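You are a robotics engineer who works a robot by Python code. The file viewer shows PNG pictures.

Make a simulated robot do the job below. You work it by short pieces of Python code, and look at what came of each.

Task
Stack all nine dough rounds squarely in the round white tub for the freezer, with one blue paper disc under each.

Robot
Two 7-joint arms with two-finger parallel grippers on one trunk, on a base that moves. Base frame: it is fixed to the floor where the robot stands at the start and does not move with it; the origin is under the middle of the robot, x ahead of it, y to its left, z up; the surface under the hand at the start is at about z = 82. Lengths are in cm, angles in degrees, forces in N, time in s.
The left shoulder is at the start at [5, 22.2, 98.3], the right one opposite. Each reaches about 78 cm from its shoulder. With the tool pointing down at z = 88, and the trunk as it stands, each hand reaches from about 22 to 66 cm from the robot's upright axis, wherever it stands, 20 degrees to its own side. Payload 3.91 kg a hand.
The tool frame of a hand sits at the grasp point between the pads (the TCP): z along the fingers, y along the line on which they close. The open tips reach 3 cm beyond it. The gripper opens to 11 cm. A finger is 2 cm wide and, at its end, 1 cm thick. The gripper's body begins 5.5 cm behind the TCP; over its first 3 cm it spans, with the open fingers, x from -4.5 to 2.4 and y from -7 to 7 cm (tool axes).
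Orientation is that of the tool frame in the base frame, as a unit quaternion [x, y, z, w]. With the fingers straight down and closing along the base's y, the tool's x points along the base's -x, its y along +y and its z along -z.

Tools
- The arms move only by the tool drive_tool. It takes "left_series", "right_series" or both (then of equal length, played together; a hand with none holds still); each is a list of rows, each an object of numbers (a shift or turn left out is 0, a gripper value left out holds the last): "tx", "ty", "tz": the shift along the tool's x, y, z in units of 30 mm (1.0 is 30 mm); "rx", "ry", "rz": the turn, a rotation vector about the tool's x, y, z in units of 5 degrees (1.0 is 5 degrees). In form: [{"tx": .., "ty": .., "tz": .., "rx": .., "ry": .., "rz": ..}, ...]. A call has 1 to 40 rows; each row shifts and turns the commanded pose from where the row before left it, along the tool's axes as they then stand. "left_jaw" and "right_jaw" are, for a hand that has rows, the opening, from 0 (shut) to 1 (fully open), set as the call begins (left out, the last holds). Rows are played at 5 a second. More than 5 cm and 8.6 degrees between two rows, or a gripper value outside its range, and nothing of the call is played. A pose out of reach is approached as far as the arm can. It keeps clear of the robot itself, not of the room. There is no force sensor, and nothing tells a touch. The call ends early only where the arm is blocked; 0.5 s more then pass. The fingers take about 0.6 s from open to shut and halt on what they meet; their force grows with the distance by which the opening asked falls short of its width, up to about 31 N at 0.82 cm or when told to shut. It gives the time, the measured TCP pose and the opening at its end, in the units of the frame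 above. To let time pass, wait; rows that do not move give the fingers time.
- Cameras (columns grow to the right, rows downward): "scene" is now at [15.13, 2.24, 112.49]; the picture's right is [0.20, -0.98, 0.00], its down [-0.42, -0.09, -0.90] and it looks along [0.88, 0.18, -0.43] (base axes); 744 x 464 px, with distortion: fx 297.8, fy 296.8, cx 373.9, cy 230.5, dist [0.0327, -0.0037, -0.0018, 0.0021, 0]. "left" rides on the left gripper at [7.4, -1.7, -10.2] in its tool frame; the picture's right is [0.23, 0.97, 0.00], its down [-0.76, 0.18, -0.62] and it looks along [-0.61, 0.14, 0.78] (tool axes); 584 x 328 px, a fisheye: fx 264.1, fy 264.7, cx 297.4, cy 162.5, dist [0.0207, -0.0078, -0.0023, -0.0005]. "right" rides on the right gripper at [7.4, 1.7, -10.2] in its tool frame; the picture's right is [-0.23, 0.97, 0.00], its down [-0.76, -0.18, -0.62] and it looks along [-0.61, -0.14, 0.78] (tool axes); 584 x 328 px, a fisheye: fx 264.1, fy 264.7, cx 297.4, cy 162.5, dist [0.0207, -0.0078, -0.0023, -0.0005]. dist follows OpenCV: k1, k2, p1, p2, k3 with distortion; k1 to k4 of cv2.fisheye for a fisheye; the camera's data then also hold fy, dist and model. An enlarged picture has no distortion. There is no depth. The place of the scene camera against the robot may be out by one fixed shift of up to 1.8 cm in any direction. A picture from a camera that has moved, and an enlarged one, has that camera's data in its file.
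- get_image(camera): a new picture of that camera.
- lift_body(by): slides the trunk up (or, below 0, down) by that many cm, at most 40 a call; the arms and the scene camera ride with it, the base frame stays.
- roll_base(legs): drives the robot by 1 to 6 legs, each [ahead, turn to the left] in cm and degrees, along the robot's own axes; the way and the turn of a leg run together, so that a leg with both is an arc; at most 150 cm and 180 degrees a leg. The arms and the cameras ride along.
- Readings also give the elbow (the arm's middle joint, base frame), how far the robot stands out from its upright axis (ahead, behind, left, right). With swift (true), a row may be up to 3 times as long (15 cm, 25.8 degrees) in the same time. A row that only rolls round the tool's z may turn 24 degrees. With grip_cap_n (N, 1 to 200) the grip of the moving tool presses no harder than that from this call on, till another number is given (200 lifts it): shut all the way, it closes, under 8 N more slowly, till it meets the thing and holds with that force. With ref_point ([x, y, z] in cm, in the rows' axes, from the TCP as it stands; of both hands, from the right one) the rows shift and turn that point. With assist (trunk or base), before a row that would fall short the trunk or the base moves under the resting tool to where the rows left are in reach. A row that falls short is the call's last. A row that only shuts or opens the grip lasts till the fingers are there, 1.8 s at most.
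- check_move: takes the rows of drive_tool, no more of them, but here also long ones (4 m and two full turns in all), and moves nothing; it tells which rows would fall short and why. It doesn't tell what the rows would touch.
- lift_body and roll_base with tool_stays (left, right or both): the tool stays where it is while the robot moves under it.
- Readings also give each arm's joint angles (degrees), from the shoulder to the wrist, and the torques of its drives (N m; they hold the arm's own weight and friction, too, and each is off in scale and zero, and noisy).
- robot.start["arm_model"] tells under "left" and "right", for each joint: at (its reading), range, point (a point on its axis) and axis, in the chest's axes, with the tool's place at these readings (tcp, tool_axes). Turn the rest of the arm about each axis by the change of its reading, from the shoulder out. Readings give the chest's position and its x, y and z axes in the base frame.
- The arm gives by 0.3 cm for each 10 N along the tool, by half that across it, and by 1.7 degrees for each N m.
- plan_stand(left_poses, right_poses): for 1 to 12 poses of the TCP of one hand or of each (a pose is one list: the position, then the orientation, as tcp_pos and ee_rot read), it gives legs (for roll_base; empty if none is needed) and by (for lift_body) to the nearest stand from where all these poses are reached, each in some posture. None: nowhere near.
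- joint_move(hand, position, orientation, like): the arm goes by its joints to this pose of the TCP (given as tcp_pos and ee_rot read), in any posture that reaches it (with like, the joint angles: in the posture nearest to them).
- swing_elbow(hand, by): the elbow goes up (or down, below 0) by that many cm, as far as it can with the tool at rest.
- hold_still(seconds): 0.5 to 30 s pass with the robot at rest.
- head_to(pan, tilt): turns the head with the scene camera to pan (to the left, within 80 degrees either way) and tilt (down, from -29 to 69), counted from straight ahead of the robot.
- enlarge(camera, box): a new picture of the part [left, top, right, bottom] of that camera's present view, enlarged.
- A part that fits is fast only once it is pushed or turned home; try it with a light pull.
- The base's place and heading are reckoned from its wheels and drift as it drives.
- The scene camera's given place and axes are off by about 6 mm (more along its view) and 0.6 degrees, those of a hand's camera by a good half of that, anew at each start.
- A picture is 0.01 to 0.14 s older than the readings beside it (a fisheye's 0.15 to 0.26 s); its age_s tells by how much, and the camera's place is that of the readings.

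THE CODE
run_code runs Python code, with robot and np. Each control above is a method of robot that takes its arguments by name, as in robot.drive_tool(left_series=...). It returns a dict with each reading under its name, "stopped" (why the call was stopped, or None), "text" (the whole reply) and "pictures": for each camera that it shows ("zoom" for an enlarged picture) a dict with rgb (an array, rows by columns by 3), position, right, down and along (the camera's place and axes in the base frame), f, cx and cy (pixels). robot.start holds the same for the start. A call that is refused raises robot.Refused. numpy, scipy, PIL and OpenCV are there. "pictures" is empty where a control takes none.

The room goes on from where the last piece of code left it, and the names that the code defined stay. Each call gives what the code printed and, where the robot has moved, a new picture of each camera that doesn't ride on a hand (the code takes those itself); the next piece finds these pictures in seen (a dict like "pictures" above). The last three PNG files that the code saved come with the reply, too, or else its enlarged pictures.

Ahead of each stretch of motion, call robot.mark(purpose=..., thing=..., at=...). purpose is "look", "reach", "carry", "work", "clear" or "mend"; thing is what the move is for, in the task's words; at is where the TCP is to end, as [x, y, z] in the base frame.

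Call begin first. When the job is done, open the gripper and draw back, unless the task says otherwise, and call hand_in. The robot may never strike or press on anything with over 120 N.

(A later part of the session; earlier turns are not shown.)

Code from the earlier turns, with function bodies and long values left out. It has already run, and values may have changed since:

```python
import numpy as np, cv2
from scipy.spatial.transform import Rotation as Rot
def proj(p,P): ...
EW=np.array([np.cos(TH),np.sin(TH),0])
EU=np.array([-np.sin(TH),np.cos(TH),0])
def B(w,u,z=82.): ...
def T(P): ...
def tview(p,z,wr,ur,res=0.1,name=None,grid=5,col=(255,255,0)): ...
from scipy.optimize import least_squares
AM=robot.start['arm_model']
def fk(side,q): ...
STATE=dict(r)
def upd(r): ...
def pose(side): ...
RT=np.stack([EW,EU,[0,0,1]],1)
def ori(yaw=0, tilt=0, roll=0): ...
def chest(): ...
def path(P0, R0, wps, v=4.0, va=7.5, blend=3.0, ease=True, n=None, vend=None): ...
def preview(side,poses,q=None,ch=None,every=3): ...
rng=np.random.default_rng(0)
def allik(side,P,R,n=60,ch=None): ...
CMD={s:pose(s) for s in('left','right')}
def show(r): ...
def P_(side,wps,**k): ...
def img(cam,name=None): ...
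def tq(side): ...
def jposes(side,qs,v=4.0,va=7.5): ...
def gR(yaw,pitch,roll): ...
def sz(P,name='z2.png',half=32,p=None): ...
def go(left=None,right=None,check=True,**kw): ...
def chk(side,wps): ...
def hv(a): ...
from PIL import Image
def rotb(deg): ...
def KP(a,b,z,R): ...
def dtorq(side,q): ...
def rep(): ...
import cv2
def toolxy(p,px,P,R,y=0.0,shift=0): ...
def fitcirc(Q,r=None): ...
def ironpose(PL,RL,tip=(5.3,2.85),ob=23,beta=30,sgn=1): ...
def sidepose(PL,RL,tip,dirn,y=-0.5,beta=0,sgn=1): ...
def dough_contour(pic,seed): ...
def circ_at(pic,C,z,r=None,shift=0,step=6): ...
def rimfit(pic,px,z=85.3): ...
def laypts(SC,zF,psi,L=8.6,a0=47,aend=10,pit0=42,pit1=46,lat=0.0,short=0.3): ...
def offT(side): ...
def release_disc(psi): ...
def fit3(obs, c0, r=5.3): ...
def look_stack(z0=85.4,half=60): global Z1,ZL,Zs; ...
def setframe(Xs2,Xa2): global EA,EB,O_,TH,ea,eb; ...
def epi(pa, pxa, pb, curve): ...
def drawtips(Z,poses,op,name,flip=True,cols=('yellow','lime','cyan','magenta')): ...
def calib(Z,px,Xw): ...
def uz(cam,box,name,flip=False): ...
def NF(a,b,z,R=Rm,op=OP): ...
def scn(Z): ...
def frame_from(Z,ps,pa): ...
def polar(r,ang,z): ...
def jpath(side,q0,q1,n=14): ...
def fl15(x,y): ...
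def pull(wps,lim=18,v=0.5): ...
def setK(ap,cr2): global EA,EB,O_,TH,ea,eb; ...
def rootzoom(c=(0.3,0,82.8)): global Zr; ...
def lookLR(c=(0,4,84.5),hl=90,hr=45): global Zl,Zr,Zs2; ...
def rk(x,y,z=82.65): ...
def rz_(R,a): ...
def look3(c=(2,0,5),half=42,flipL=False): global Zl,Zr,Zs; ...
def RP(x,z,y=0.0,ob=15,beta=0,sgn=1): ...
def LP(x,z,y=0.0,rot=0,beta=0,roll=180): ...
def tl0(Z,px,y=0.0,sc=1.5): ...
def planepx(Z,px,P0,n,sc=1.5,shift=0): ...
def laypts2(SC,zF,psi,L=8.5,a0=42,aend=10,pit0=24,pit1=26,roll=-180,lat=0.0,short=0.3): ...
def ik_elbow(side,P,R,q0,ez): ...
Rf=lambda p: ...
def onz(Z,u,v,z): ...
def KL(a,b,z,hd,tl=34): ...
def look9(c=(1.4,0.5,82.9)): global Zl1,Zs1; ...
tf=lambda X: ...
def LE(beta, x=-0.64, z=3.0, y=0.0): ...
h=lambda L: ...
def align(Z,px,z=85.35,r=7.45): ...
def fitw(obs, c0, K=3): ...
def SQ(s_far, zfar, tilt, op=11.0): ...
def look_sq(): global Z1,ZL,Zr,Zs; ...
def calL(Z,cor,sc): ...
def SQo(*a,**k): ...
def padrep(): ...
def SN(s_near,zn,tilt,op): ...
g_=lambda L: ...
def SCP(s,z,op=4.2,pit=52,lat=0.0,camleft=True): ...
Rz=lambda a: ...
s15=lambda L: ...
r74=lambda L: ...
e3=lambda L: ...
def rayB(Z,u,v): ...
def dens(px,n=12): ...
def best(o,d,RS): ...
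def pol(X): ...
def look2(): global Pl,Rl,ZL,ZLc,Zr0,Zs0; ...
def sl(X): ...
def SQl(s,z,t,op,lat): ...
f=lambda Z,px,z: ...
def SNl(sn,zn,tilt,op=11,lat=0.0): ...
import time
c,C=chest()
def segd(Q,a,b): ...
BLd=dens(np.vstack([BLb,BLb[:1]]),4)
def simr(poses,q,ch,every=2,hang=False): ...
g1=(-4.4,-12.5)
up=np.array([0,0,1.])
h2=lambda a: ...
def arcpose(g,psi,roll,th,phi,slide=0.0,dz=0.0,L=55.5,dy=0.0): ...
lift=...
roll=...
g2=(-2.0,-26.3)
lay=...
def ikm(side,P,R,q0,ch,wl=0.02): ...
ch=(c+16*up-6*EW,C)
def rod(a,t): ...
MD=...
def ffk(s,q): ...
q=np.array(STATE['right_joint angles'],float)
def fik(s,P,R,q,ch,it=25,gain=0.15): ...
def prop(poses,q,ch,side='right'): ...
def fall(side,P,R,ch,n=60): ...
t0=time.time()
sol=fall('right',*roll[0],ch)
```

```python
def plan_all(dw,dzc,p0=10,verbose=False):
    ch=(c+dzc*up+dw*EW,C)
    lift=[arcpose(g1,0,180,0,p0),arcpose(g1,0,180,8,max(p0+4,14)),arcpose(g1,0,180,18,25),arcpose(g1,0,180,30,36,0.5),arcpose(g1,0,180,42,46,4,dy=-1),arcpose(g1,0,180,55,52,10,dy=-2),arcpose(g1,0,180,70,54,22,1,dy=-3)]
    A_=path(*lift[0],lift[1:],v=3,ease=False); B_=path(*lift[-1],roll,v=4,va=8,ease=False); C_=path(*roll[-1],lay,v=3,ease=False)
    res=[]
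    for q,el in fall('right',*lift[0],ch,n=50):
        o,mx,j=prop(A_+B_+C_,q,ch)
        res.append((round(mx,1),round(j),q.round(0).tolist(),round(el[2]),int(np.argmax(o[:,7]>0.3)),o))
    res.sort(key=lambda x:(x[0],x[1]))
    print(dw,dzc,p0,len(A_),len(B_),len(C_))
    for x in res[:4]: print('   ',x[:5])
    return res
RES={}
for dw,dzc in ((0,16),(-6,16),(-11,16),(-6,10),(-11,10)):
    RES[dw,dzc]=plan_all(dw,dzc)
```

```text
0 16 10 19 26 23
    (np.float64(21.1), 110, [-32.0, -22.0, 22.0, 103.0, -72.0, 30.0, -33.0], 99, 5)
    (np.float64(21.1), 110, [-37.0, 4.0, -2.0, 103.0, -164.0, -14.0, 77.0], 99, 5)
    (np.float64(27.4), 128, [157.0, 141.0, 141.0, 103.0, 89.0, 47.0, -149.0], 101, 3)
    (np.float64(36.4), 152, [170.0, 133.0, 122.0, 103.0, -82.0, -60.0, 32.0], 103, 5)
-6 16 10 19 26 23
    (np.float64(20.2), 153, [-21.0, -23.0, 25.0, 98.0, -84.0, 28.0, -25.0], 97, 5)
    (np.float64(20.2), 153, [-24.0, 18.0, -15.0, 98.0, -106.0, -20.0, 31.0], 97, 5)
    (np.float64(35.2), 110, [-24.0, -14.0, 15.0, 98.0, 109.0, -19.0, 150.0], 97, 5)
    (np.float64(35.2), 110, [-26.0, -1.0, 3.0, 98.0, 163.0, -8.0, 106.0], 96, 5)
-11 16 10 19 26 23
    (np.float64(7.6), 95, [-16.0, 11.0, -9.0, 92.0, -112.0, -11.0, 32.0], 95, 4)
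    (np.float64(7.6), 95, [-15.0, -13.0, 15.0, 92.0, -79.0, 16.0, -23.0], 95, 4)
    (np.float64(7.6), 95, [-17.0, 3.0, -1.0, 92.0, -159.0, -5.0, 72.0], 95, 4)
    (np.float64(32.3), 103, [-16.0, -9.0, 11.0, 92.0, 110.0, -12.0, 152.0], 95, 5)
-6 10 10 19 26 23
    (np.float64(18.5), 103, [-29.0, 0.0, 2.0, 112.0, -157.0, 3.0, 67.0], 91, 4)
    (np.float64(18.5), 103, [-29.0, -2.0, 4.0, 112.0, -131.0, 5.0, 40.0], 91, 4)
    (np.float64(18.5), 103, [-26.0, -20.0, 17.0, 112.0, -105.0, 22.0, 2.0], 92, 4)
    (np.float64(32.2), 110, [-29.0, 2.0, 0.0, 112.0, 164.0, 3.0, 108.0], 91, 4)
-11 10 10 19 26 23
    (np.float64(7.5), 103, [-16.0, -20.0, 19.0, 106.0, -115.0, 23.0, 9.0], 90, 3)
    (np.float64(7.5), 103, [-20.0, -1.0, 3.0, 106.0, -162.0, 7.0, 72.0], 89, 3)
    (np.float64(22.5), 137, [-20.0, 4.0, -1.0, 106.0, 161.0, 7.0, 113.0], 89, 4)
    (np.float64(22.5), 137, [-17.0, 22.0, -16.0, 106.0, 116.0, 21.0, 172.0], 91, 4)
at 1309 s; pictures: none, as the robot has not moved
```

```python
def back_from_hang(dw,du,dzc,p0=12,off=0,show_=False,qh=[143,49,-96,86,-79,98,127]):
    ch=(c+dzc*up+dw*EW+du*EU,C)
    Ro=Rot.from_euler('y',off,degrees=True).as_matrix()
    lift=[arcpose(g1,0,180,0,p0),arcpose(g1,0,180,8,max(p0+4,14)),arcpose(g1,0,180,18,25),arcpose(g1,0,180,30,36,0.5),arcpose(g1,0,180,42,46,4,dy=-1),arcpose(g1,0,180,55,52,10,dy=-2),arcpose(g1,0,180,70,54,22,1,dy=-3)]
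    f=lambda L:[(P,R@Ro) for P,R in L]
    A_=f(path(*lift[0],lift[1:]+[roll[0]],v=2.5,ease=False)); B_=f(path(*roll[0],roll[1:],v=4,va=8,ease=False)); C_=f(path(*roll[-1],lay,v=2.5,ease=False))
    qh=fik('right',*A_[-1],qh,ch)[0]
    o,mx,j=prop(A_[::-1]+f([lift[0]]),qh,ch); o2,mx2,j2=prop(B_,qh,ch); o3,mx3,j3=prop(C_,o2[-1,:7],ch)
    print(dw,du,dzc,off,'lift',round(mx,1),round(j),o[-1].round(0).tolist(),'| roll',round(mx2,1),round(j2),'| lay',round(mx3,1),round(j3),o3[-1].round(0).tolist())
    if show_:
        for P,x in list(zip(A_[::-1],o))[::2]: print('   ',T(P[0]).round(0),x.round(0))
        for P,x in list(zip(C_,o3))[::2]: print('   ',T(P[0]).round(0),x.round(0))
for dw,du in ((0,0),(-6,0),(-11,0),(-6,8),(-11,8)):
    for off in (0,-15,15): back_from_hang(dw,du,16,off=off)
back_from_hang(-8,0,16,show_=True)
```

```text
0 0 16 0 lift 26.1 113 [-37.0, 9.0, -5.0, 105.0, -138.0, -13.0, 55.0, 0.0, 99.0] | roll 0.0 9 | lay 21.1 55 [141.0, 147.0, -147.0, 110.0, -73.0, 13.0, -172.0, 21.0, 104.0]
0 0 16 -15 lift 2.7 108 [-34.0, 29.0, -14.0, 103.0, -144.0, -17.0, 76.0, 0.0, 101.0] | roll 2.5 9 | lay 36.9 30 [80.0, 39.0, -147.0, 119.0, -164.0, 96.0, 72.0, 23.0, 118.0]
0 0 16 15 lift 52.5 23 [8.0, 64.0, -88.0, 144.0, -164.0, 89.0, 172.0, 53.0, 109.0] | roll 0.0 10 | lay 14.5 38 [149.0, 147.0, -147.0, 99.0, -69.0, 39.0, -172.0, 14.0, 102.0]
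-6 0 16 0 lift 6.6 104 [-26.0, 5.0, -3.0, 100.0, -135.0, -7.0, 50.0, 0.0, 97.0] | roll 0.0 10 | lay 21.1 153 [-24.0, 41.0, -4.0, 95.0, -148.0, -4.0, -84.0, 0.0, 103.0]
-6 0 16 -15 lift 0.0 60 [-23.0, 28.0, -15.0, 97.0, -145.0, -11.0, 78.0, 0.0, 99.0] | roll 0.0 9 | lay 1.4 87 [-21.0, 10.0, 15.0, 100.0, -139.0, 10.0, -122.0, 0.0, 96.0]
-6 0 16 15 lift 46.9 19 [5.0, 56.0, -73.0, 136.0, -164.0, 82.0, 172.0, 47.0, 106.0] | roll 0.0 11 | lay 0.0 38 [59.0, 69.0, -128.0, 87.0, -94.0, -50.0, -92.0, 0.0, 117.0]
-11 0 16 0 lift 9.1 95 [-17.0, 3.0, -1.0, 94.0, -137.0, -2.0, 50.0, 0.0, 95.0] | roll 0.0 10 | lay 0.0 67 [-12.0, 41.0, -10.0, 88.0, -149.0, -2.0, -82.0, 0.0, 102.0]
-11 0 16 -15 lift 0.0 42 [-14.0, 27.0, -17.0, 91.0, -145.0, -8.0, 81.0, 0.0, 97.0] | roll 0.0 9 | lay 1.0 110 [-11.0, 6.0, 17.0, 93.0, -136.0, 15.0, -132.0, 0.0, 95.0]
-11 0 16 15 lift 42.4 20 [10.0, 50.0, -70.0, 124.0, -164.0, 76.0, 172.0, 42.0, 104.0] | roll 0.0 11 | lay 0.0 36 [-6.0, 21.0, 18.0, 79.0, -83.0, 44.0, -171.0, 0.0, 96.0]
-6 8 16 0 lift 0.0 111 [-27.0, 19.0, -0.0, 97.0, -141.0, -9.0, 70.0, 0.0, 98.0] | roll 0.0 10 | lay 16.1 84 [61.0, 71.0, -132.0, 84.0, -80.0, -53.0, -97.0, 0.0, 117.0]
-6 8 16 -15 lift 30.6 60 [146.0, 147.0, -147.0, 109.0, -49.0, 14.0, -21.0, 31.0, 103.0] | roll 0.0 9 | lay 21.7 39 [154.0, 147.0, -147.0, 100.0, -125.0, 7.0, -122.0, 22.0, 101.0]
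-6 8 16 15 lift 33.6 115 [-24.0, -4.0, 12.0, 98.0, -144.0, -6.0, 53.0, 0.0, 96.0] | roll 0.0 11 | lay 13.0 59 [169.0, 147.0, -147.0, 74.0, -75.0, 55.0, -172.0, 9.0, 100.0]
-11 8 16 0 lift 0.0 68 [-17.0, 18.0, -1.0, 91.0, -140.0, -5.0, 68.0, 0.0, 96.0] | roll 0.0 10 | lay 0.0 90 [-7.0, 55.0, -21.0, 77.0, -148.0, -15.0, -68.0, 0.0, 106.0]
-11 8 16 -15 lift 0.0 74 [-13.0, 40.0, -20.0, 86.0, -147.0, -16.0, 96.0, 0.0, 101.0] | roll 0.0 9 | lay 0.0 94 [-13.0, 31.0, 6.0, 84.0, -148.0, 3.0, -94.0, 0.0, 99.0]
-11 8 16 15 lift 36.9 111 [-14.0, -6.0, 14.0, 92.0, -154.0, -2.0, 59.0, 0.0, 95.0] | roll 0.0 12 | lay 87.7 51 [118.0, -23.0, -84.0, 2.0, -85.0, 95.0, -172.0, 88.0, 137.0]
-8 0 16 0 lift 7.7 103 [-23.0, 4.0, -2.0, 97.0, -135.0, -5.0, 49.0, 0.0, 96.0] | roll 0.0 10 | lay 0.5 85 [-19.0, 41.0, -6.0, 93.0, -148.0, -3.0, -83.0, 0.0, 102.0]
    [  2. -17. 143.] [143.  47. -98.  82. -80.  96. 125.   0. 141.]
    [  6. -16. 140.] [ 138.   46. -100.   81.  -82.   90.  125.    0.  140.]
    [  9. -16. 136.] [ 133.   44. -102.   80.  -84.   84.  126.    0.  139.]
    [ 10. -15. 132.] [ 130.   47. -104.   87.  -88.   79.  130.    0.  138.]
    [  9. -14. 127.] [ 127.   51. -106.   97.  -93.   73.  137.    0.  136.]
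    [  7. -14. 122.] [ 125.   56. -109.  109. -103.   68.  147.    0.  134.]
    [  5. -13. 118.] [ 121.   60. -112.  119. -116.   65.  157.    0.  132.]
    [  4. -13. 113.] [ 110.   64. -110.  127. -133.   64.  167.    0.  129.]
    [  2. -13. 109.] [  83.   67.  -93.  132. -153.   68.  171.    0.  122.]
    [  0. -13. 104.] [  47.   66.  -68.  135. -164.   69.  169.    5.  115.]
    [ -2. -13.  99.] [  -8.  -23.   16.  132. -164.   58.   58.    4.   96.]
    [ -3. -12.  95.] [ -17.  -20.   14.  126. -160.   40.   54.    0.   97.]
    [ -4. -12.  90.] [ -23.  -12.   11.  116. -149.   22.   50.    0.   96.]
    [ -4. -13.  85.] [ -24.   -2.    3.  104. -139.    5.   48.    0.   96.]
    [  5. -24. 141.] [ 143.   52. -106.   75.  -77.   89.  -72.    0.  140.]
    [  9. -24. 138.] [ 137.   49. -107.   70.  -77.   83.  -76.    0.  139.]
    [ 13. -24. 136.] [ 132.   46. -107.   63.  -77.   78.  -80.    0.  138.]
    [ 14. -24. 132.] [ 129.   49. -108.   69.  -79.   72.  -78.    0.  136.]
    [ 13. -24. 127.] [ 127.   56. -111.   79.  -83.   66.  -73.    0.  134.]
    [ 11. -25. 123.] [ 126.   64. -113.   92.  -89.   60.  -68.    0.  132.]
    [  9. -25. 118.] [ 123.   72. -116.  103.  -98.   53.  -62.    0.  129.]
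    [  7. -25. 114.] [ 120.   79. -119.  111. -110.   44.  -55.    0.  127.]
    [  5. -25. 110.] [ 114.   84. -122.  117. -127.   35.  -45.    0.  125.]
    [  3. -26. 105.] [ 106.   88. -125.  119. -151.   27.  -27.    0.  124.]
    [  1. -26. 101.] [ -19.   75.   -3.  118. -162.   25.  -35.    0.  116.]
    [ -0. -26.  96.] [ -22.   56.    2.  114. -158.   21.  -56.    0.  108.]
    [ -1. -26.  91.] [ -23.   46.    2.  107. -155.   12.  -71.    0.  104.]
    [ -2. -26.  87.] [ -21.   42.   -3.   98. -150.    2.  -80.    0.  103.]
at 1309 s; pictures: none, as the robot has not moved
```

```python
print(STATE['trunk travel left (down, up)'],STATE['stands out'])
def plan2(dw,Zc,p0,Zl=96,pl=22,show_=False,qh=[143,49,-96,86,-79,98,127]):
    ch=(c+16*up+dw*EW,C); dz=124-Zc
    st=(B(*g1,82.3+dz),gR(0,p0,180))
    lift=[st,(B(2,-13.5,82.3+dz+8),gR(0,38,180)),(B(7,-15,131),gR(0,50,180)),roll[0]]
    en=(B(*g2,84.2+124-Zl),gR(8,pl,0))
    lay2=[(B(9,-24.7,132),gR(8,50,0)),(B(4,-25.4,121),gR(8,38,0)),en]
    A_=path(*lift[0],lift[1:],v=2.5,va=5,ease=False); B_=path(*roll[0],roll[1:],v=4,va=8,ease=False); C_=path(*roll[-1],lay2,v=2.5,va=5,ease=False)
    qh=fik('right',*A_[-1],qh,ch)[0]
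    o,mx,j=prop(A_[::-1]+[st],qh,ch); o2,mx2,j2=prop(B_,qh,ch); o3,mx3,j3=prop(C_,o2[-1,:7],ch)
    print(dw,Zc,p0,'lift',round(mx,1),round(j),o[-1].round(0).tolist(),'| roll',round(mx2,1),round(j2),'| lay',round(mx3,1),round(j3),o3[-1].round(0).tolist())
    if show_:
        for P,x in list(zip(A_[::-1],o))[::2]: print('   ',T(P[0]).round(0),x.round(0))
for dw in (0,-4,-8):
    for Zc in (98,94,90):
        for p0 in (10,20): plan2(dw,Zc,p0)
```

```text
[-32.0, 16.2] [58.7, 29.3, 44.3, 43.8]
0 98 10 lift 52.3 68 [-66.0, 54.0, 9.0, 144.0, -164.0, 78.0, 172.0, 52.0, 115.0] | roll 0.0 9 | lay 0.0 8 [126.0, 132.0, -123.0, 144.0, -121.0, 38.0, -76.0, 0.0, 112.0]
0 98 20 lift 40.1 63 [-63.0, 66.0, 16.0, 144.0, -164.0, 78.0, 172.0, 40.0, 117.0] | roll 0.0 9 | lay 0.0 8 [126.0, 132.0, -123.0, 144.0, -121.0, 38.0, -76.0, 0.0, 112.0]
0 94 10 lift 30.2 60 [141.0, 147.0, -147.0, 144.0, -164.0, 50.0, 123.0, 21.0, 104.0] | roll 0.0 9 | lay 0.0 8 [126.0, 132.0, -123.0, 144.0, -121.0, 38.0, -76.0, 0.0, 112.0]
0 94 20 lift 37.3 24 [112.0, 119.0, -146.0, 144.0, -164.0, 73.0, 170.0, 37.0, 118.0] | roll 0.0 9 | lay 0.0 8 [126.0, 132.0, -123.0, 144.0, -121.0, 38.0, -76.0, 0.0, 112.0]
0 90 10 lift 28.7 33 [136.0, 147.0, -147.0, 144.0, -164.0, 56.0, 128.0, 28.0, 105.0] | roll 0.0 9 | lay 0.0 8 [126.0, 132.0, -123.0, 144.0, -121.0, 38.0, -76.0, 0.0, 112.0]
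0 90 20 lift 34.6 33 [111.0, 129.0, -120.0, 144.0, -164.0, 65.0, 154.0, 35.0, 117.0] | roll 0.0 9 | lay 0.0 8 [126.0, 132.0, -123.0, 144.0, -121.0, 38.0, -76.0, 0.0, 112.0]
-4 98 10 lift 36.8 30 [-24.0, 70.0, -19.0, 144.0, -164.0, 79.0, 172.0, 37.0, 113.0] | roll 0.0 10 | lay 0.0 7 [125.0, 119.0, -126.0, 138.0, -131.0, 34.0, -61.0, 0.0, 116.0]
-4 98 20 lift 21.3 33 [4.0, 74.0, -35.0, 144.0, -164.0, 78.0, 172.0, 21.0, 115.0] | roll 0.0 10 | lay 0.0 7 [125.0, 119.0, -126.0, 138.0, -131.0, 34.0, -61.0, 0.0, 116.0]
-4 94 10 lift 31.0 37 [-19.0, 72.0, -12.0, 144.0, -164.0, 79.0, 172.0, 31.0, 115.0] | roll 0.0 10 | lay 0.0 7 [125.0, 119.0, -126.0, 138.0, -131.0, 34.0, -61.0, 0.0, 116.0]
-4 94 20 lift 16.9 38 [14.0, 79.0, -33.0, 144.0, -164.0, 78.0, 172.0, 17.0, 118.0] | roll 0.0 10 | lay 0.0 7 [125.0, 119.0, -126.0, 138.0, -131.0, 34.0, -61.0, 0.0, 116.0]
-4 90 10 lift 24.0 43 [-11.0, 77.0, -7.0, 144.0, -164.0, 78.0, 172.0, 24.0, 117.0] | roll 0.0 10 | lay 0.0 7 [125.0, 119.0, -126.0, 138.0, -131.0, 34.0, -61.0, 0.0, 116.0]
-4 90 20 lift 15.7 54 [33.0, 84.0, -37.0, 144.0, -164.0, 78.0, 172.0, 16.0, 121.0] | roll 0.0 10 | lay 0.0 7 [125.0, 119.0, -126.0, 138.0, -131.0, 34.0, -61.0, 0.0, 116.0]
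-8 98 10 lift 7.8 88 [-12.0, -23.0, 12.0, 144.0, -164.0, 54.0, 58.0, 1.0, 97.0] | roll 0.0 10 | lay 0.0 11 [122.0, 107.0, -127.0, 132.0, -140.0, 30.0, -47.0, 0.0, 119.0]
-8 98 20 lift 13.9 28 [31.0, 71.0, -56.0, 144.0, -164.0, 75.0, 172.0, 14.0, 115.0] | roll 0.0 10 | lay 0.0 11 [122.0, 107.0, -127.0, 132.0, -140.0, 30.0, -47.0, 0.0, 119.0]
-8 94 10 lift 20.7 26 [22.0, 71.0, -45.0, 144.0, -164.0, 76.0, 172.0, 21.0, 114.0] | roll 0.0 10 | lay 0.0 11 [122.0, 107.0, -127.0, 132.0, -140.0, 30.0, -47.0, 0.0, 119.0]
-8 94 20 lift 8.7 24 [48.0, 74.0, -62.0, 144.0, -164.0, 76.0, 172.0, 9.0, 118.0] | roll 0.0 10 | lay 0.0 11 [122.0, 107.0, -127.0, 132.0, -140.0, 30.0, -47.0, 0.0, 119.0]
-8 90 10 lift 14.5 26 [38.0, 75.0, -50.0, 144.0, -164.0, 77.0, 172.0, 15.0, 117.0] | roll 0.0 10 | lay 0.0 11 [122.0, 107.0, -127.0, 132.0, -140.0, 30.0, -47.0, 0.0, 119.0]
-8 90 20 lift 6.7 27 [65.0, 76.0, -68.0, 144.0, -163.0, 77.0, 171.0, 7.0, 121.0] | roll 0.0 10 | lay 0.0 11 [122.0, 107.0, -127.0, 132.0, -140.0, 30.0, -47.0, 0.0, 119.0]
at 1309 s; pictures: none, as the robot has not moved
```

```python
def plan3(dw,du,Zc,p0,off=0,Zl=97,pl=22,show_=False,qh=[143,49,-96,86,-79,98,127]):
    ch=(c+16*up+dw*EW+du*EU,C); dz=124-Zc
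    Ro=Rot.from_euler('y',off,degrees=True).as_matrix(); f=lambda L:[(P,R@Ro) for P,R in L]
    st=(B(*g1,82.3+dz),gR(0,p0,180))
    lift=[st,(B(2,-13.5,82.3+dz+8),gR(0,38,180)),(B(7,-15,131),gR(0,50,180)),roll[0]]
    en=(B(*g2,84.2+124-Zl),gR(8,pl,0))
    lay2=[(B(9,-24.7,132),gR(8,50,0)),(B(4,-25.4,121),gR(8,38,0)),en]
    A_=f(path(*lift[0],lift[1:],v=2.5,va=5,ease=False)); B_=f(path(*roll[0],roll[1:],v=4,va=8,ease=False)); C_=f(path(*roll[-1],lay2,v=2.5,va=5,ease=False))
    qh=fik('right',*A_[-1],qh,ch)[0]
    o,mx,j=prop(A_[::-1]+f([st]),qh,ch); o2,mx2,j2=prop(B_,qh,ch); o3,mx3,j3=prop(C_,o2[-1,:7],ch)
    print(dw,du,Zc,p0,off,'lift',round(mx,1),round(j),o[-1].round(0).astype(int).tolist(),'| roll',round(mx2,1),round(j2),'| lay',round(mx3,1),round(j3),o3[-1].round(0).astype(int).tolist())
    if show_:
        for P,x in list(zip(A_[::-1],o))[::2]: print('   ',T(P[0]).round(0),x.round(0))
for dw,du in ((-7,0),(-7,6),(-7,12),(-10,12)):
    for off in (0,-8,-16):
        for Zc,p0 in ((97,12),(97,20)): plan3(dw,du,Zc,p0,off)
```

```text
-7 0 97 12 0 lift 24.1 24 [11, 70, -41, 144, -164, 76, 172, 24, 113] | roll 0.0 10 | lay 0.0 10 [122, 110, -129, 133, -142, 29, -48, 0, 118]
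-7 0 97 20 0 lift 14.0 25 [30, 73, -53, 144, -164, 76, 172, 14, 116] | roll 0.0 10 | lay 0.0 10 [122, 110, -129, 133, -142, 29, -48, 0, 118]
-7 0 97 12 -8 lift 3.3 80 [-15, 8, 8, 144, -161, 55, 88, 3, 95] | roll 0.0 9 | lay 0.0 11 [125, 107, -134, 137, -158, 40, -32, 0, 119]
-7 0 97 20 -8 lift 4.3 79 [-10, 24, 4, 144, -164, 66, 107, 4, 97] | roll 0.0 9 | lay 0.0 11 [125, 107, -134, 137, -158, 40, -32, 0, 119]
-7 0 97 12 -16 lift 1.1 90 [-20, 39, 6, 144, -160, 40, 115, 1, 102] | roll 0.0 9 | lay 1.5 17 [138, 106, -147, 139, -164, 53, -26, 1, 118]
-7 0 97 20 -16 lift 2.2 75 [-17, 62, 2, 144, -164, 45, 142, 2, 110] | roll 0.0 9 | lay 1.5 17 [138, 106, -147, 139, -164, 53, -26, 1, 118]
-7 6 97 12 0 lift 11.2 14 [129, 98, -147, 144, -164, 52, 172, 11, 121] | roll 0.0 10 | lay 0.0 7 [124, 115, -126, 124, -114, 27, -79, 0, 117]
-7 6 97 20 0 lift 8.7 27 [126, 95, -147, 144, -164, 55, 172, 9, 122] | roll 0.0 10 | lay 0.0 7 [124, 115, -126, 124, -114, 27, -79, 0, 117]
-7 6 97 12 -8 lift 11.0 32 [147, 133, -147, 144, -164, 36, 130, 11, 107] | roll 0.0 9 | lay 0.0 7 [128, 115, -130, 128, -138, 33, -57, 0, 116]
-7 6 97 20 -8 lift 3.5 21 [134, 107, -147, 144, -164, 40, 160, 4, 117] | roll 0.0 9 | lay 0.0 7 [128, 115, -130, 128, -138, 33, -57, 0, 116]
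-7 6 97 12 -16 lift 6.0 24 [137, 121, -147, 141, -164, 22, 140, 6, 112] | roll 0.0 11 | lay 0.0 9 [129, 113, -134, 132, -156, 42, -40, 0, 116]
-7 6 97 20 -16 lift 0.0 23 [128, 110, -145, 141, -161, 27, 149, 0, 117] | roll 0.0 11 | lay 0.0 9 [129, 113, -134, 132, -156, 42, -40, 0, 116]
-7 12 97 12 0 lift 5.2 20 [144, 135, -147, 141, -164, 36, 128, 5, 107] | roll 0.0 10 | lay 0.0 7 [128, 117, -125, 112, -90, 30, -106, 0, 116]
-7 12 97 20 0 lift 0.0 19 [135, 118, -146, 141, -164, 41, 144, 0, 114] | roll 0.0 10 | lay 0.0 7 [128, 117, -125, 112, -90, 30, -106, 0, 116]
-7 12 97 12 -8 lift 0.0 14 [133, 125, -146, 137, -160, 22, 133, 0, 112] | roll 0.0 9 | lay 0.0 7 [130, 118, -127, 118, -116, 30, -82, 0, 115]
-7 12 97 20 -8 lift 0.0 14 [120, 115, -134, 138, -156, 27, 143, 0, 117] | roll 0.0 9 | lay 0.0 7 [130, 118, -127, 118, -116, 30, -82, 0, 115]
-7 12 97 12 -16 lift 0.0 14 [122, 119, -138, 132, -146, 9, 126, 0, 116] | roll 0.0 14 | lay 0.0 6 [132, 118, -130, 122, -139, 35, -62, 0, 114]
-7 12 97 20 -16 lift 0.0 12 [113, 114, -128, 133, -132, 16, 122, 0, 119] | roll 0.0 14 | lay 0.0 6 [132, 118, -130, 122, -139, 35, -62, 0, 114]
-10 12 97 12 0 lift 9.9 31 [152, 132, -147, 137, -164, 37, 130, 10, 106] | roll 0.0 10 | lay 0.0 7 [122, 108, -124, 108, -88, 22, -103, 0, 119]
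-10 12 97 20 0 lift 2.4 24 [136, 107, -147, 137, -164, 41, 158, 2, 117] | roll 0.0 10 | lay 0.0 7 [122, 108, -124, 108, -88, 22, -103, 0, 119]
-10 12 97 12 -8 lift 4.7 24 [140, 119, -147, 133, -164, 23, 142, 5, 113] | roll 0.0 9 | lay 0.0 7 [128, 110, -129, 113, -121, 25, -73, 0, 118]
-10 12 97 20 -8 lift 0.0 19 [125, 107, -139, 133, -161, 27, 151, 0, 118] | roll 0.0 9 | lay 0.0 7 [128, 110, -129, 113, -121, 25, -73, 0, 118]
-10 12 97 12 -16 lift 0.0 22 [129, 112, -145, 128, -159, 10, 141, 0, 116] | roll 0.0 10 | lay 0.0 8 [128, 109, -132, 118, -146, 31, -49, 0, 118]
-10 12 97 20 -16 lift 0.0 20 [113, 106, -128, 129, -145, 14, 139, 0, 120] | roll 0.0 10 | lay 0.0 8 [128, 109, -132, 118, -146, 31, -49, 0, 118]
at 1309 s; pictures: none, as the robot has not moved
```

```python
def clear(P,R,q,ch,sag=0):
    c_,C_=ch; pts=np.array([T(c_+C_@x) for x in ffk('right',q)[3]])
    zt=R[:,2]; axx=np.cross(zt,-up); axx/=np.linalg.norm(axx); Rh=Rot.from_rotvec(axx*np.radians(sag)).as_matrix()
    Q=T(P+6*zt+((BLd-[0,0,6])@R.T)@Rh.T); cT=T(c_)
    shelf=np.min(np.hypot(np.maximum(47.5-Q[:,0],0),np.maximum(np.abs(Q[:,2]-116)-3,0)))
    return 'w %.0f..%.0f u %.0f..%.0f z %.0f arm %.0f head %.0f trunk %.0f shelf %.0f'%(Q[:,0].min(),Q[:,0].max(),Q[:,1].min(),Q[:,1].max(),Q[:,2].min(),min(segd(Q,pts[1],pts[3]),segd(Q,pts[3],pts[5])),np.linalg.norm(Q-(cT+[10,0,11]),axis=1).min(),np.linalg.norm(Q[:,:2]-cT[:2],axis=1).min(),shelf)
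def plan4(dw,pz=50,zl=27,pl=24,show_=False,hw=6,hz=141):
    ch=(c+16*up+dw*EW,C)
    lift=[arcpose(g1,0,180,0,4),arcpose(g1,0,180,8,12),arcpose(g1,0,180,18,24),arcpose(g1,0,180,30,36,0.5),arcpose(g1,0,180,42,44,4,dy=-1),arcpose(g1,0,180,55,pz,10,dy=-2),(B(hw+3,-16,hz),gR(0,pz,180))]
    rl=[(B(hw,-19,hz+2),gR(0,pz,225)),(B(hw,-21,hz+3),gR(0,pz,270)),(B(hw,-23,hz+2),gR(4,pz,315)),(B(hw+3,-24,hz),gR(8,pz,360))]
    ly=[(B(11,-24.7,130),gR(8,pz-2,0)),(B(6,-25.4,120),gR(8,38,0)),(B(*g2,84.2+zl),gR(8,pl,0))]
    A_=path(*lift[0],lift[1:],v=3,ease=False); B_=path(*lift[-1],rl,v=4,va=8,ease=False); C_=path(*rl[-1],ly,v=2.5,va=5,ease=False)
    q=fik('right',*lift[0],[17,52,-95,103,-73,-81,38],ch)[0]
    o,mx,j=prop(A_,q,ch); o2,mx2,j2=prop(B_,o[-1,:7],ch); o3,mx3,j3=prop(C_,o2[-1,:7],ch)
    print(dw,pz,'lift',round(mx,1),round(j),o[-1].round(0).astype(int).tolist(),'| roll',round(mx2,1),round(j2),'| lay',round(mx3,1),round(j3),o3[-1].round(0).astype(int).tolist())
    if show_:
        for P,x in list(zip(A_,o))[::2]: print('   ',T(P[0]).round(0),x.round(0))
        for P,x in list(zip(B_,o2))[::3]: print('   ',T(P[0]).round(0),x.round(0),clear(*P,x[:7],ch,0),'|',clear(*P,x[:7],ch,20))
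        for P,x in list(zip(C_,o3))[::2]: print('   ',T(P[0]).round(0),x.round(0))
for dw in (-4,-8,-12): plan4(dw)
plan4(-8,show_=True)
```

```text
-4 50 lift 0.0 14 [116, 44, -63, 84, 78, -106, -54, 0, 135] | roll 0.0 8 | lay 0.0 9 [108, 114, -116, 138, 42, -29, 130, 0, 120]
-8 50 lift 0.0 13 [115, 39, -64, 74, 74, -103, -59, 0, 135] | roll 0.0 8 | lay 0.0 14 [93, 103, -104, 131, 32, -26, 146, 0, 123]
-12 50 lift 0.0 12 [115, 34, -65, 62, 71, -98, -65, 0, 136] | roll 0.0 8 | lay 0.0 16 [75, 94, -87, 124, 30, -26, 151, 0, 124]
-8 50 lift 0.0 13 [115, 39, -64, 74, 74, -103, -59, 0, 135] | roll 0.0 8 | lay 0.0 14 [93, 103, -104, 131, 32, -26, 146, 0, 123]
    [ -4. -12.  85.] [ 26.  51. -90. 101. -64. -70.  35.   0. 106.]
    [ -4. -13.  91.] [ 31.  59. -87. 117. -49. -67.  23.   0. 109.]
    [ -2. -13.  97.] [ 39.  65. -83. 128. -27. -66.   9.   0. 113.]
    [ -1. -12. 102.] [ 50.  67. -78. 134.  -3. -67.  -3.   0. 116.]
    [  2. -13. 108.] [ 61.  66. -73. 133.  22. -70. -15.   0. 118.]
    [  4. -13. 113.] [ 72.  63. -68. 128.  41. -76. -25.   0. 120.]
    [  6. -13. 119.] [ 81.  59. -64. 119.  55. -83. -34.   0. 122.]
    [  8. -14. 124.] [ 89.  53. -61. 107.  64. -90. -42.   0. 125.]
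    [  9. -15. 129.] [ 97.  48. -61.  95.  69. -95. -49.   0. 128.]
    [  9. -15. 135.] [ 106.   44.  -61.   86.   71. -100.  -54.    0.  131.]
    [  9. -16. 141.] [ 115.   39.  -64.   74.   74. -103.  -59.    0.  135.]
    [  8. -17. 141.] [ 116.   40.  -64.   75.   75. -103.  -51.    0.  135.] w 7..46 u -52..5 z 98 arm 17 head 48 trunk 56 shelf 9 | w 9..31 u -52..5 z 90 arm 18 head 50 trunk 59 shelf 22
    [  7. -18. 142.] [ 120.   43.  -67.   76.   78. -103.  -28.    0.  136.] w 1..48 u -49..-0 z 98 arm 17 head 51 trunk 59 shelf 2 | w -4..35 u -49..-0 z 90 arm 17 head 53 trunk 61 shelf 15
    [  6. -19. 143.] [ 123.   45.  -71.   75.   81. -102.   -6.    0.  137.] w -7..50 u -40..-7 z 94 arm 17 head 51 trunk 58 shelf 0 | w -15..40 u -40..-7 z 90 arm 15 head 52 trunk 58 shelf 10
    [  6. -21. 144.] [ 126.   46.  -74.   73.   83. -101.   16.    0.  137.] w -11..52 u -27..-17 z 92 arm 17 head 47 trunk 51 shelf 0 | w -20..43 u -27..-17 z 91 arm 14 head 43 trunk 46 shelf 6
    [  6. -22. 144.] [ 127.   47.  -77.   72.   85. -100.   38.    0.  137.] w -11..52 u -26..-13 z 92 arm 17 head 40 trunk 42 shelf 0 | w -20..42 u -26..-13 z 91 arm 17 head 33 trunk 36 shelf 7
    [  6. -23. 143.] [128.  49. -79.  72.  88. -98.  60.   0. 137.] w -7..50 u -35..0 z 95 arm 17 head 37 trunk 41 shelf 0 | w -14..39 u -35..-1 z 90 arm 17 head 29 trunk 34 shelf 10
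    [  7. -23. 142.] [127.  50. -81.  70.  89. -95.  81.   0. 137.] w 1..48 u -41..10 z 98 arm 18 head 39 trunk 48 shelf 2 | w -3..35 u -41..9 z 90 arm 18 head 35 trunk 43 shelf 16
    [  9. -24. 141.] [125.  49. -82.  67.  90. -92. 102.   0. 136.] w 8..47 u -44..15 z 98 arm 18 head 47 trunk 57 shelf 10 | w 10..32 u -44..14 z 89 arm 18 head 46 trunk 56 shelf 22
    [  9. -24. 139.] [123.  52. -82.  72.  90. -89. 104.   0. 135.]
    [ 10. -24. 134.] [118.  57. -83.  79.  88. -82. 106.   0. 132.]
    [ 10. -25. 129.] [113.  63. -85.  88.  86. -75. 109.   0. 130.]
    [  8. -25. 125.] [108.  72. -86. 100.  81. -66. 114.   0. 128.]
    [  6. -25. 120.] [103.  81. -88. 111.  75. -55. 119.   0. 126.]
    [  3. -26. 117.] [ 98.  90. -92. 121.  64. -44. 125.   0. 124.]
    [ -0. -26. 113.] [ 93.  99. -98. 129.  46. -32. 137.   0. 124.]
at 1309 s; pictures: none, as the robot has not moved
```

```python
plan4(-7,pz=54,hw=0,hz=141,show_=True)
ch=(c+16*up-7*EW,C)
Ppre=(B(-13,-12.5,82.6),gR(0,4,180))
qg=fik('right',*Ppre,[22,50,-88,105,-68,-72,36],ch)[0]; print(qg.round(0))
q0=np.array(STATE['right_joint angles'],float)
for s_ in np.linspace(0,1,8):
    p_,R_,A_,Pj=ffk('right',q0+(qg-q0)*s_); print(T(ch[0]+C@p_).round(0),'wr',T(ch[0]+C@Pj[5]).round(0),'el',T(ch[0]+C@Pj[3]).round(0))
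lp=(B(14,44,103),ori(-70,30))
psl=P_('left',[(B(8,28,98),ori(-165,5)),lp],v=3,va=8); print(len(psl),chk('left',psl)); preview('left',psl,every=4)
```

```text
-7 54 lift 0.0 12 [121, 47, -68, 87, 85, -108, -51, 0, 136] | roll 0.0 8 | lay 0.0 8 [119, 108, -126, 133, 41, -31, 131, 0, 119]
    [ -4. -12.  85.] [ 25.  51. -91. 102. -64. -71.  35.   0. 106.]
    [ -4. -13.  91.] [ 29.  59. -88. 118. -50. -68.  23.   0. 109.]
    [ -2. -13.  96.] [ 37.  65. -84. 129. -30. -67.  10.   0. 113.]
    [ -1. -12. 102.] [ 47.  68. -79. 136.  -6. -68.  -2.   0. 116.]
    [  1. -13. 107.] [ 59.  67. -73. 136.  19. -71. -13.   0. 118.]
    [  3. -13. 112.] [ 70.  65. -67. 131.  39. -76. -23.   0. 120.]
    [  5. -13. 118.] [ 79.  61. -63. 123.  54. -83. -32.   0. 122.]
    [  7. -14. 123.] [ 88.  55. -61. 110.  65. -91. -40.   0. 124.]
    [  9. -15. 128.] [ 97.  48. -61.  97.  71. -98. -47.   0. 127.]
    [  7. -15. 133.] [ 105.   48.  -61.   94.   76. -103.  -49.    0.  130.]
    [  4. -16. 138.] [ 115.   47.  -65.   90.   82. -107.  -50.    0.  134.]
    [  2. -17. 141.] [ 124.   48.  -72.   87.   88. -107.  -43.    0.  137.] w 1..37 u -52..5 z 96 arm 16 head 41 trunk 50 shelf 17 | w 3..22 u -52..5 z 88 arm 17 head 44 trunk 52 shelf 31
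    [  1. -18. 142.] [ 132.   51.  -80.   87.   93. -105.  -21.    0.  138.] w -6..39 u -49..0 z 96 arm 16 head 45 trunk 53 shelf 10 | w -11..26 u -49..0 z 89 arm 17 head 48 trunk 55 shelf 24
    [ -0. -19. 143.] [ 139.   53.  -87.   86.   97. -104.    0.    0.  139.] w -15..42 u -40..-7 z 93 arm 16 head 46 trunk 53 shelf 6 | w -22..31 u -40..-7 z 89 arm 13 head 47 trunk 53 shelf 18
    [  0. -21. 144.] [ 143.   53.  -92.   85.   99. -102.   22.    0.  139.] w -19..44 u -27..-16 z 91 arm 16 head 43 trunk 46 shelf 3 | w -28..34 u -27..-16 z 90 arm 12 head 39 trunk 42 shelf 15
    [  0. -22. 144.] [ 146.   54.  -97.   84.  101. -100.   43.    0.  140.] w -19..44 u -26..-13 z 91 arm 17 head 35 trunk 35 shelf 3 | w -27..34 u -26..-14 z 90 arm 12 head 29 trunk 30 shelf 15
    [  0. -23. 143.] [ 147.   56. -100.   84.  103.  -98.   65.    0.  139.] w -15..42 u -35..-0 z 94 arm 17 head 30 trunk 32 shelf 6 | w -22..31 u -35..-1 z 89 arm 17 head 22 trunk 26 shelf 19
    [  1. -23. 142.] [ 147.   56. -102.   82.  104.  -96.   86.    0.  139.] w -6..40 u -41..10 z 96 arm 17 head 32 trunk 40 shelf 11 | w -11..26 u -41..9 z 89 arm 18 head 27 trunk 34 shelf 24
    [  3. -24. 141.] [ 145.   56. -104.   81.  104.  -92.  107.    0.  139.] w 2..37 u -44..15 z 96 arm 18 head 39 trunk 49 shelf 17 | w 3..22 u -44..14 z 88 arm 18 head 39 trunk 49 shelf 30
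    [  4. -24. 139.] [ 143.   57. -105.   82.  103.  -89.  107.    0.  138.]
    [  7. -24. 135.] [ 138.   58. -107.   83.  101.  -82.  107.    0.  136.]
    [ 10. -25. 131.] [ 133.   59. -109.   84.   99.  -74.  107.    0.  135.]
    [  9. -25. 127.] [ 131.   66. -111.   94.   93.  -66.  111.    0.  132.]
    [  7. -25. 122.] [ 129.   77. -113.  108.   82.  -57.  117.    0.  129.]
    [  5. -26. 118.] [ 126.   87. -116.  118.   70.  -49.  122.    0.  125.]
    [  1. -26. 115.] [ 123.   98. -120.  127.   57.  -41.  127.    0.  122.]
    [ -2. -26. 111.] [ 119.  108. -126.  133.   41.  -31.  131.    0.  119.]
[ 13.  50. -93. 100. -77. -82.  40.]
[  6.   9. 117.] wr [  9.  -9. 124.] el [-14. -26. 120.]
[  9.   9. 108.] wr [  7.  -9. 115.] el [-15. -27. 116.]
[ 11.   7. 100.] wr [  4.  -9. 107.] el [-18. -28. 112.]
[10.  4. 93.] wr [ -1. -10.  99.] el [-21. -29. 109.]
[ 7.  0. 87.] wr [ -8. -11.  93.] el [-24. -30. 107.]
[ 2. -4. 84.] wr [-15. -11.  88.] el [-28. -31. 105.]
[-5. -8. 82.] wr [-23. -12.  85.] el [-31. -32. 104.]
[-13. -12.  83.] wr [-32. -12.  84.] el [-35. -33. 104.]
17 every row is in reach
0 [ 6.1 23.6 93.2] [  87.   35.  -78.  101.   90. -100. -123.] 0.0 elbow [ -8.  49. 107.]
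4 [ 8.5 29.3 98.4] [  92.   40.  -75.   90.   98. -107. -105.] 0.0 elbow [ -9.  51. 109.]
8 [ 10.5  34.6 100. ] [  91.   47.  -72.   83.  104. -103.  -88.] 0.0 elbow [-11.  54. 109.]
12 [ 12.4  39.8 101.7] [ 91.  54. -70.  77. 107. -99. -68.] 0.0 elbow [-14.  56. 109.]
16 [ 14.  44. 103.] [ 91.  58. -69.  73. 108. -94. -51.] 0.0 elbow [-16.  57. 109.]
at 1309 s; pictures: scene
```

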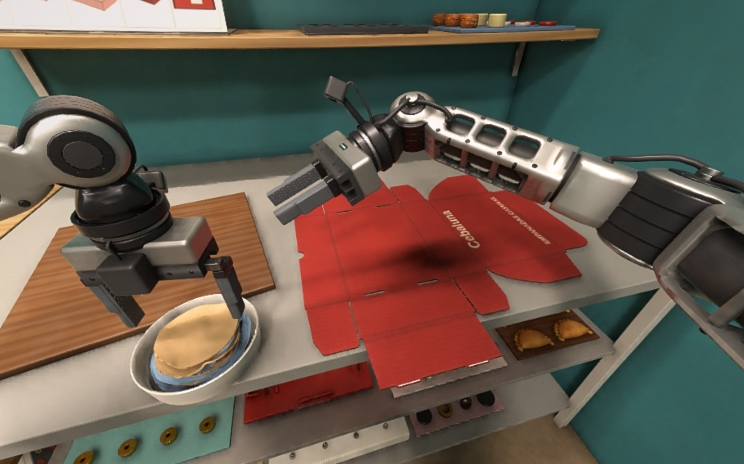

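```python
robot.mark(purpose='mend',thing='red box blank (turn it back face up)',at=B(*g1,82.3).tolist())
r=upd(robot.lift_body(by=16)); print(r['stopped'])
r=upd(robot.roll_base(legs=[[-7,0]])); print(r['stopped'],r['robot x, y, heading'])
for s in CMD: CMD[s]=pose(s)
show(r); c,C=chest(); ch=(c,C); print(T(c),RT.T@C[:,0])
p=img('scene'); Sb1=p
tview(p,82.3,(-15,60),(-60,35),res=0.1,name='t.png',grid=5)
q0=np.array(STATE['right_joint angles'],float)
Pmid=(B(-12,-12.5,95),gR(0,14,180)); qm=fik('right',*Pmid,[25,60,-88,125,-50,-72,25],ch)[0]; print(qm.round(0))
for s_ in np.linspace(0,1,7):
    p_,R_,A_,Pj=ffk('right',q0+(qm-q0)*s_); print(T(c+C@p_).round(0),'wr',T(c+C@Pj[5]).round(0),'el',T(c+C@Pj[3]).round(0))
```

```text
None
None [-4.75, 9.87, 13.3]
left wuz [ -1.04  23.38 108.59] off [0. 0. 0.] rot [0. 0. 0.] w 11.01 q [87.0, 35.0, -80.0, 102.0, 90.0, -98.0, -124.0] elb [-15.  49. 123.]
right wuz [  5.83   8.47 116.92] off [0. 0. 0.] rot [0. 0. 0.] w 4.01 q [80.0, 33.0, -72.0, 76.0, -41.0, 67.0, -68.0] elb [-13. -26. 120.]
t 1312.4 stopped None
[-44.75  10.54 123.75] [1.   0.01 0.  ]
[ 22.  68. -91. 136. -57. -78.  19.]
[  6.   9. 117.] wr [  9.  -9. 124.] el [-14. -26. 120.]
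[  7.   9. 110.] wr [  5.  -9. 116.] el [-16. -28. 116.]
[  7.   7. 104.] wr [ -0. -10. 108.] el [-19. -31. 113.]
[ 4.  4. 99.] wr [ -7. -11. 103.] el [-23. -33. 111.]
[ 0. -0. 96.] wr [-15. -11.  99.] el [-27. -35. 110.]
[-5. -6. 94.] wr [-23. -12.  98.] el [-31. -37. 110.]
[-12. -13.  95.] wr [-30. -13. 100.] el [-35. -38. 112.]
at 1312 s; pictures: scene, t.png
```

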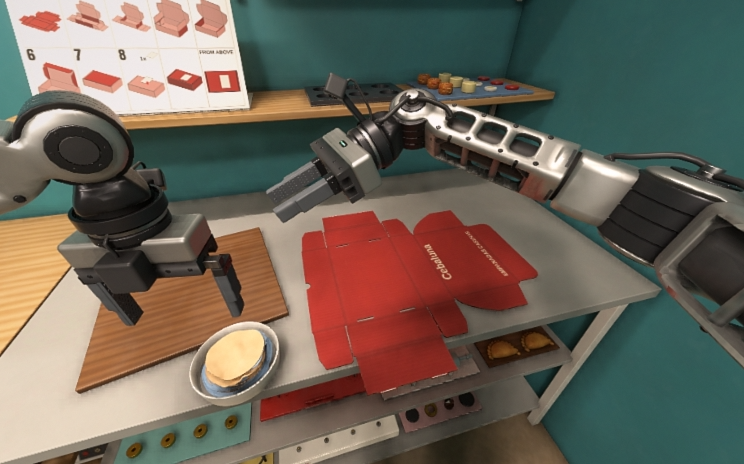

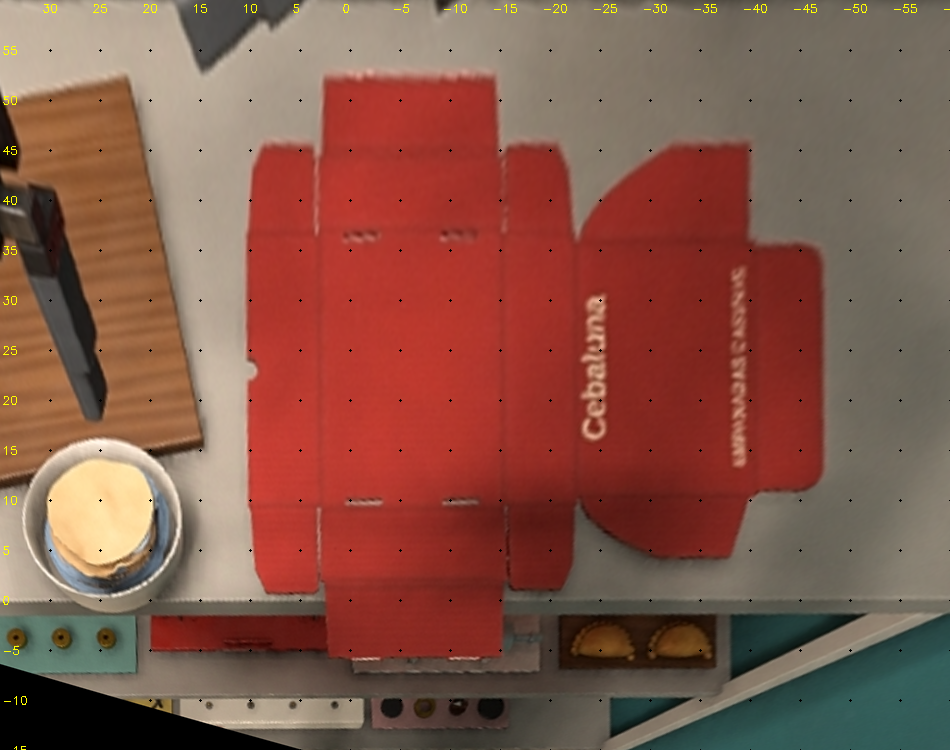

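```python
g1=(-4.3,-12.4); pz=54; hw=0; hz=141
Ppre=(B(-12.5,g1[1],82.9),gR(0,4,180))
jp=jposes('right',[q0,qm])
appr=[(a,b) for a,b,_,_ in jp]+[(B(-13.5,g1[1],87),gR(0,7,180)),Ppre]
def seqs(g1):
    lift=[arcpose(g1,0,180,0,4),arcpose(g1,0,180,8,12),arcpose(g1,0,180,18,24),arcpose(g1,0,180,30,36,0.5),arcpose(g1,0,180,42,44,4,dy=-1),arcpose(g1,0,180,55,pz,10,dy=-2),(B(hw+3,-16,hz),gR(0,pz,180))]
    rl=[(B(hw,-19,hz+2),gR(0,pz,225)),(B(hw-1,-21,hz+3),gR(0,pz+2,270)),(B(hw,-23,hz+2),gR(4,pz,315)),(B(hw+3,-24,hz),gR(8,pz,360))]
    ly=[(B(11,-24.7,130),gR(8,pz-4,0)),(B(6,-25.4,120),gR(8,38,0)),(B(*g2,84.2+27),gR(8,24,0))]
    return lift,rl,ly
lift,rl,ly=seqs(g1)
print(chk('right',appr[3::4]+appr[-2:]+lift+rl+ly)[:400])
psr=P_('right',appr,v=3.5,va=7.5,blend=2); print(len(psr),chk('right',psr)[:300])
psl=P_('left',[(B(2,30,113),ori(-160,5)),(B(7,44,119),ori(-70,30))],n=len(psr)); print(chk('left',psl)[:200])
print(min(T(p[0]+3*p[1][:,2])[2] for p in psr))
```

```text
every row is in reach
26 every row is in reach
every row is in reach
82.69073057876763
at 1312 s; pictures: scene
```

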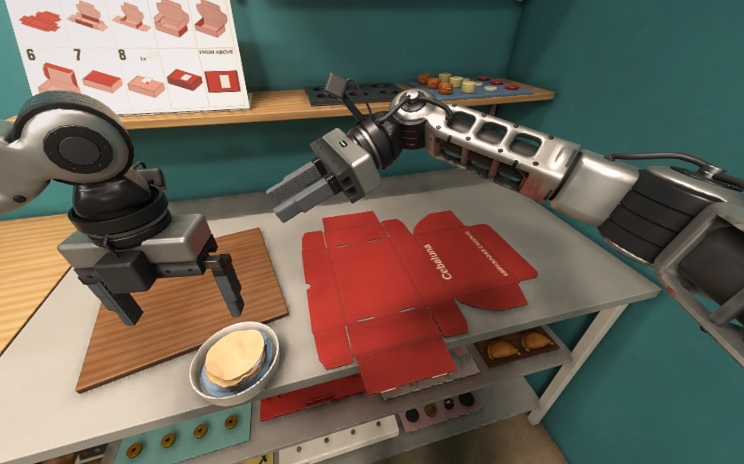

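```python
robot.mark(purpose='reach',thing='red box blank',at=B(*g1,82.3).tolist())
go(left=psl,right=psr,lj=4,rj=4)
R9=img('right'); z=uz('right',[200,20,400,240],'r.png')
im=np.array(Image.open('r.png'))
for P in (B(-5.7,-15.3,82.3),B(-5.7,1.8,82.3),B(0,-15.3,82.3),B(-5.7,-12.4,82.3),B(0,-17,82.1)):
    u,v=proj(z,P)[0]; cv2.circle(im,(int(u),int(v)),3,(0,255,0),1)
Image.fromarray(im).save('r.png'); Image.fromarray(R9['rgb']).save('r1.png')
print(chk('right',lift+rl+ly)[:300])
```

```text
left wuz [  6.97  43.99 118.94] off [-0.03 -0.01 -0.06] rot [ 0.2  0.1 -0. ] w 4.02 q [90.0, 58.0, -68.0, 73.0, 108.0, -94.0, -51.0] elb [-23.  57. 125.]
right wuz [-12.53 -12.37  83.02] off [-0.03  0.03  0.12] rot [-0.3  0.2  0.1] w 4.01 q [-13.0, 46.0, -57.0, 101.0, -91.0, -63.0, 37.0] elb [-43. -32. 102.]
t 1318.6 stopped None
every row is in reach
at 1319 s; pictures: scene, r.png, r1.png
```

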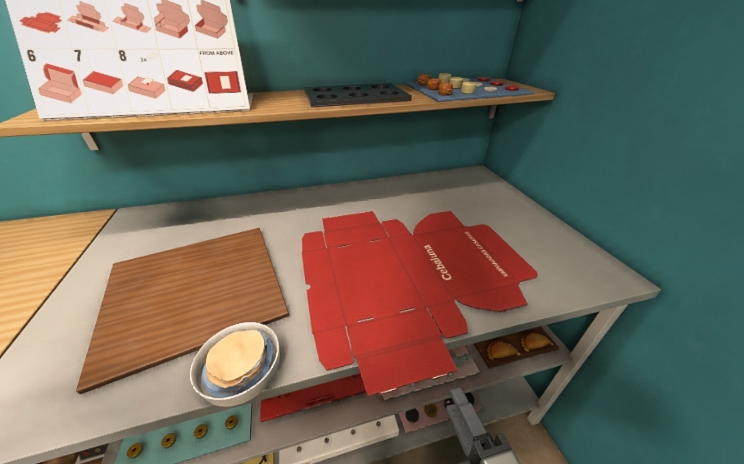

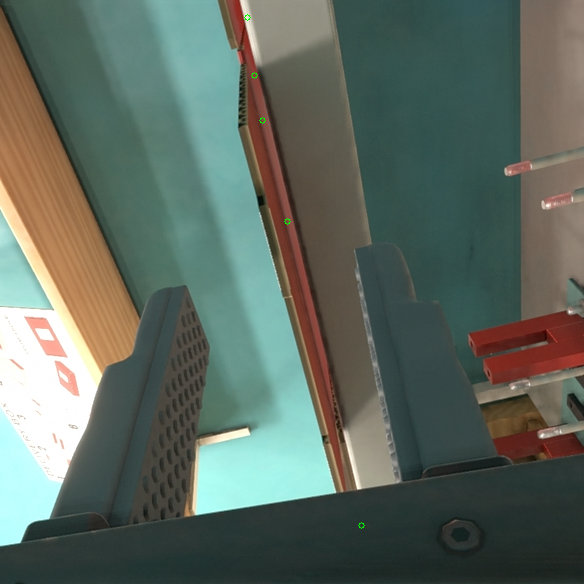

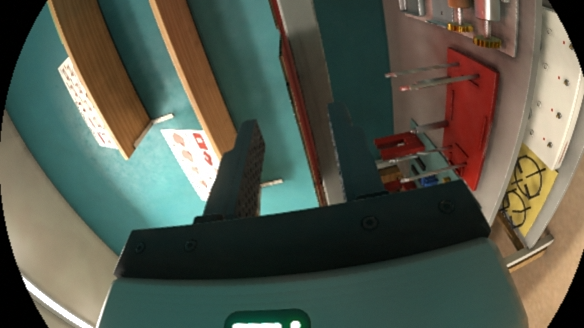

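```python
g1=(-4.1,-12.4)
Pg1=(B(*g1,82.65),gR(0,4,180))
go(right=P_('right',[Pg1],v=2.2),quiet=True)
z=uz('right',[200,20,400,240],'r0.png')
go(right=[Pg1],rj=0)
Tr0=tq('right'); print(STATE['right_width'])
z=uz('right',[200,20,400,240],'r.png'); Zg_=sz(B(-3,-10,82.5),'z0.png',half=44)
```

```text
left wuz [  6.99  43.95 118.98] off [-0.01 -0.05 -0.02] rot [0.  0.2 0.3] w 4.02 q [92.0, 58.0, -70.0, 73.0, 109.0, -93.0, -51.0] elb [-23.  57. 125.]
right wuz [ -4.18 -12.27  82.65] off [-0.08  0.13  0.  ] rot [-0.2  0.2  0. ] w 0.24 q [-2.0, 41.0, -55.0, 94.0, -85.0, -54.0, 35.0] elb [-39. -30. 101.]
t 1320.8 stopped None
0.24
at 1321 s; pictures: scene, r0.png, r.png, z0.png
```

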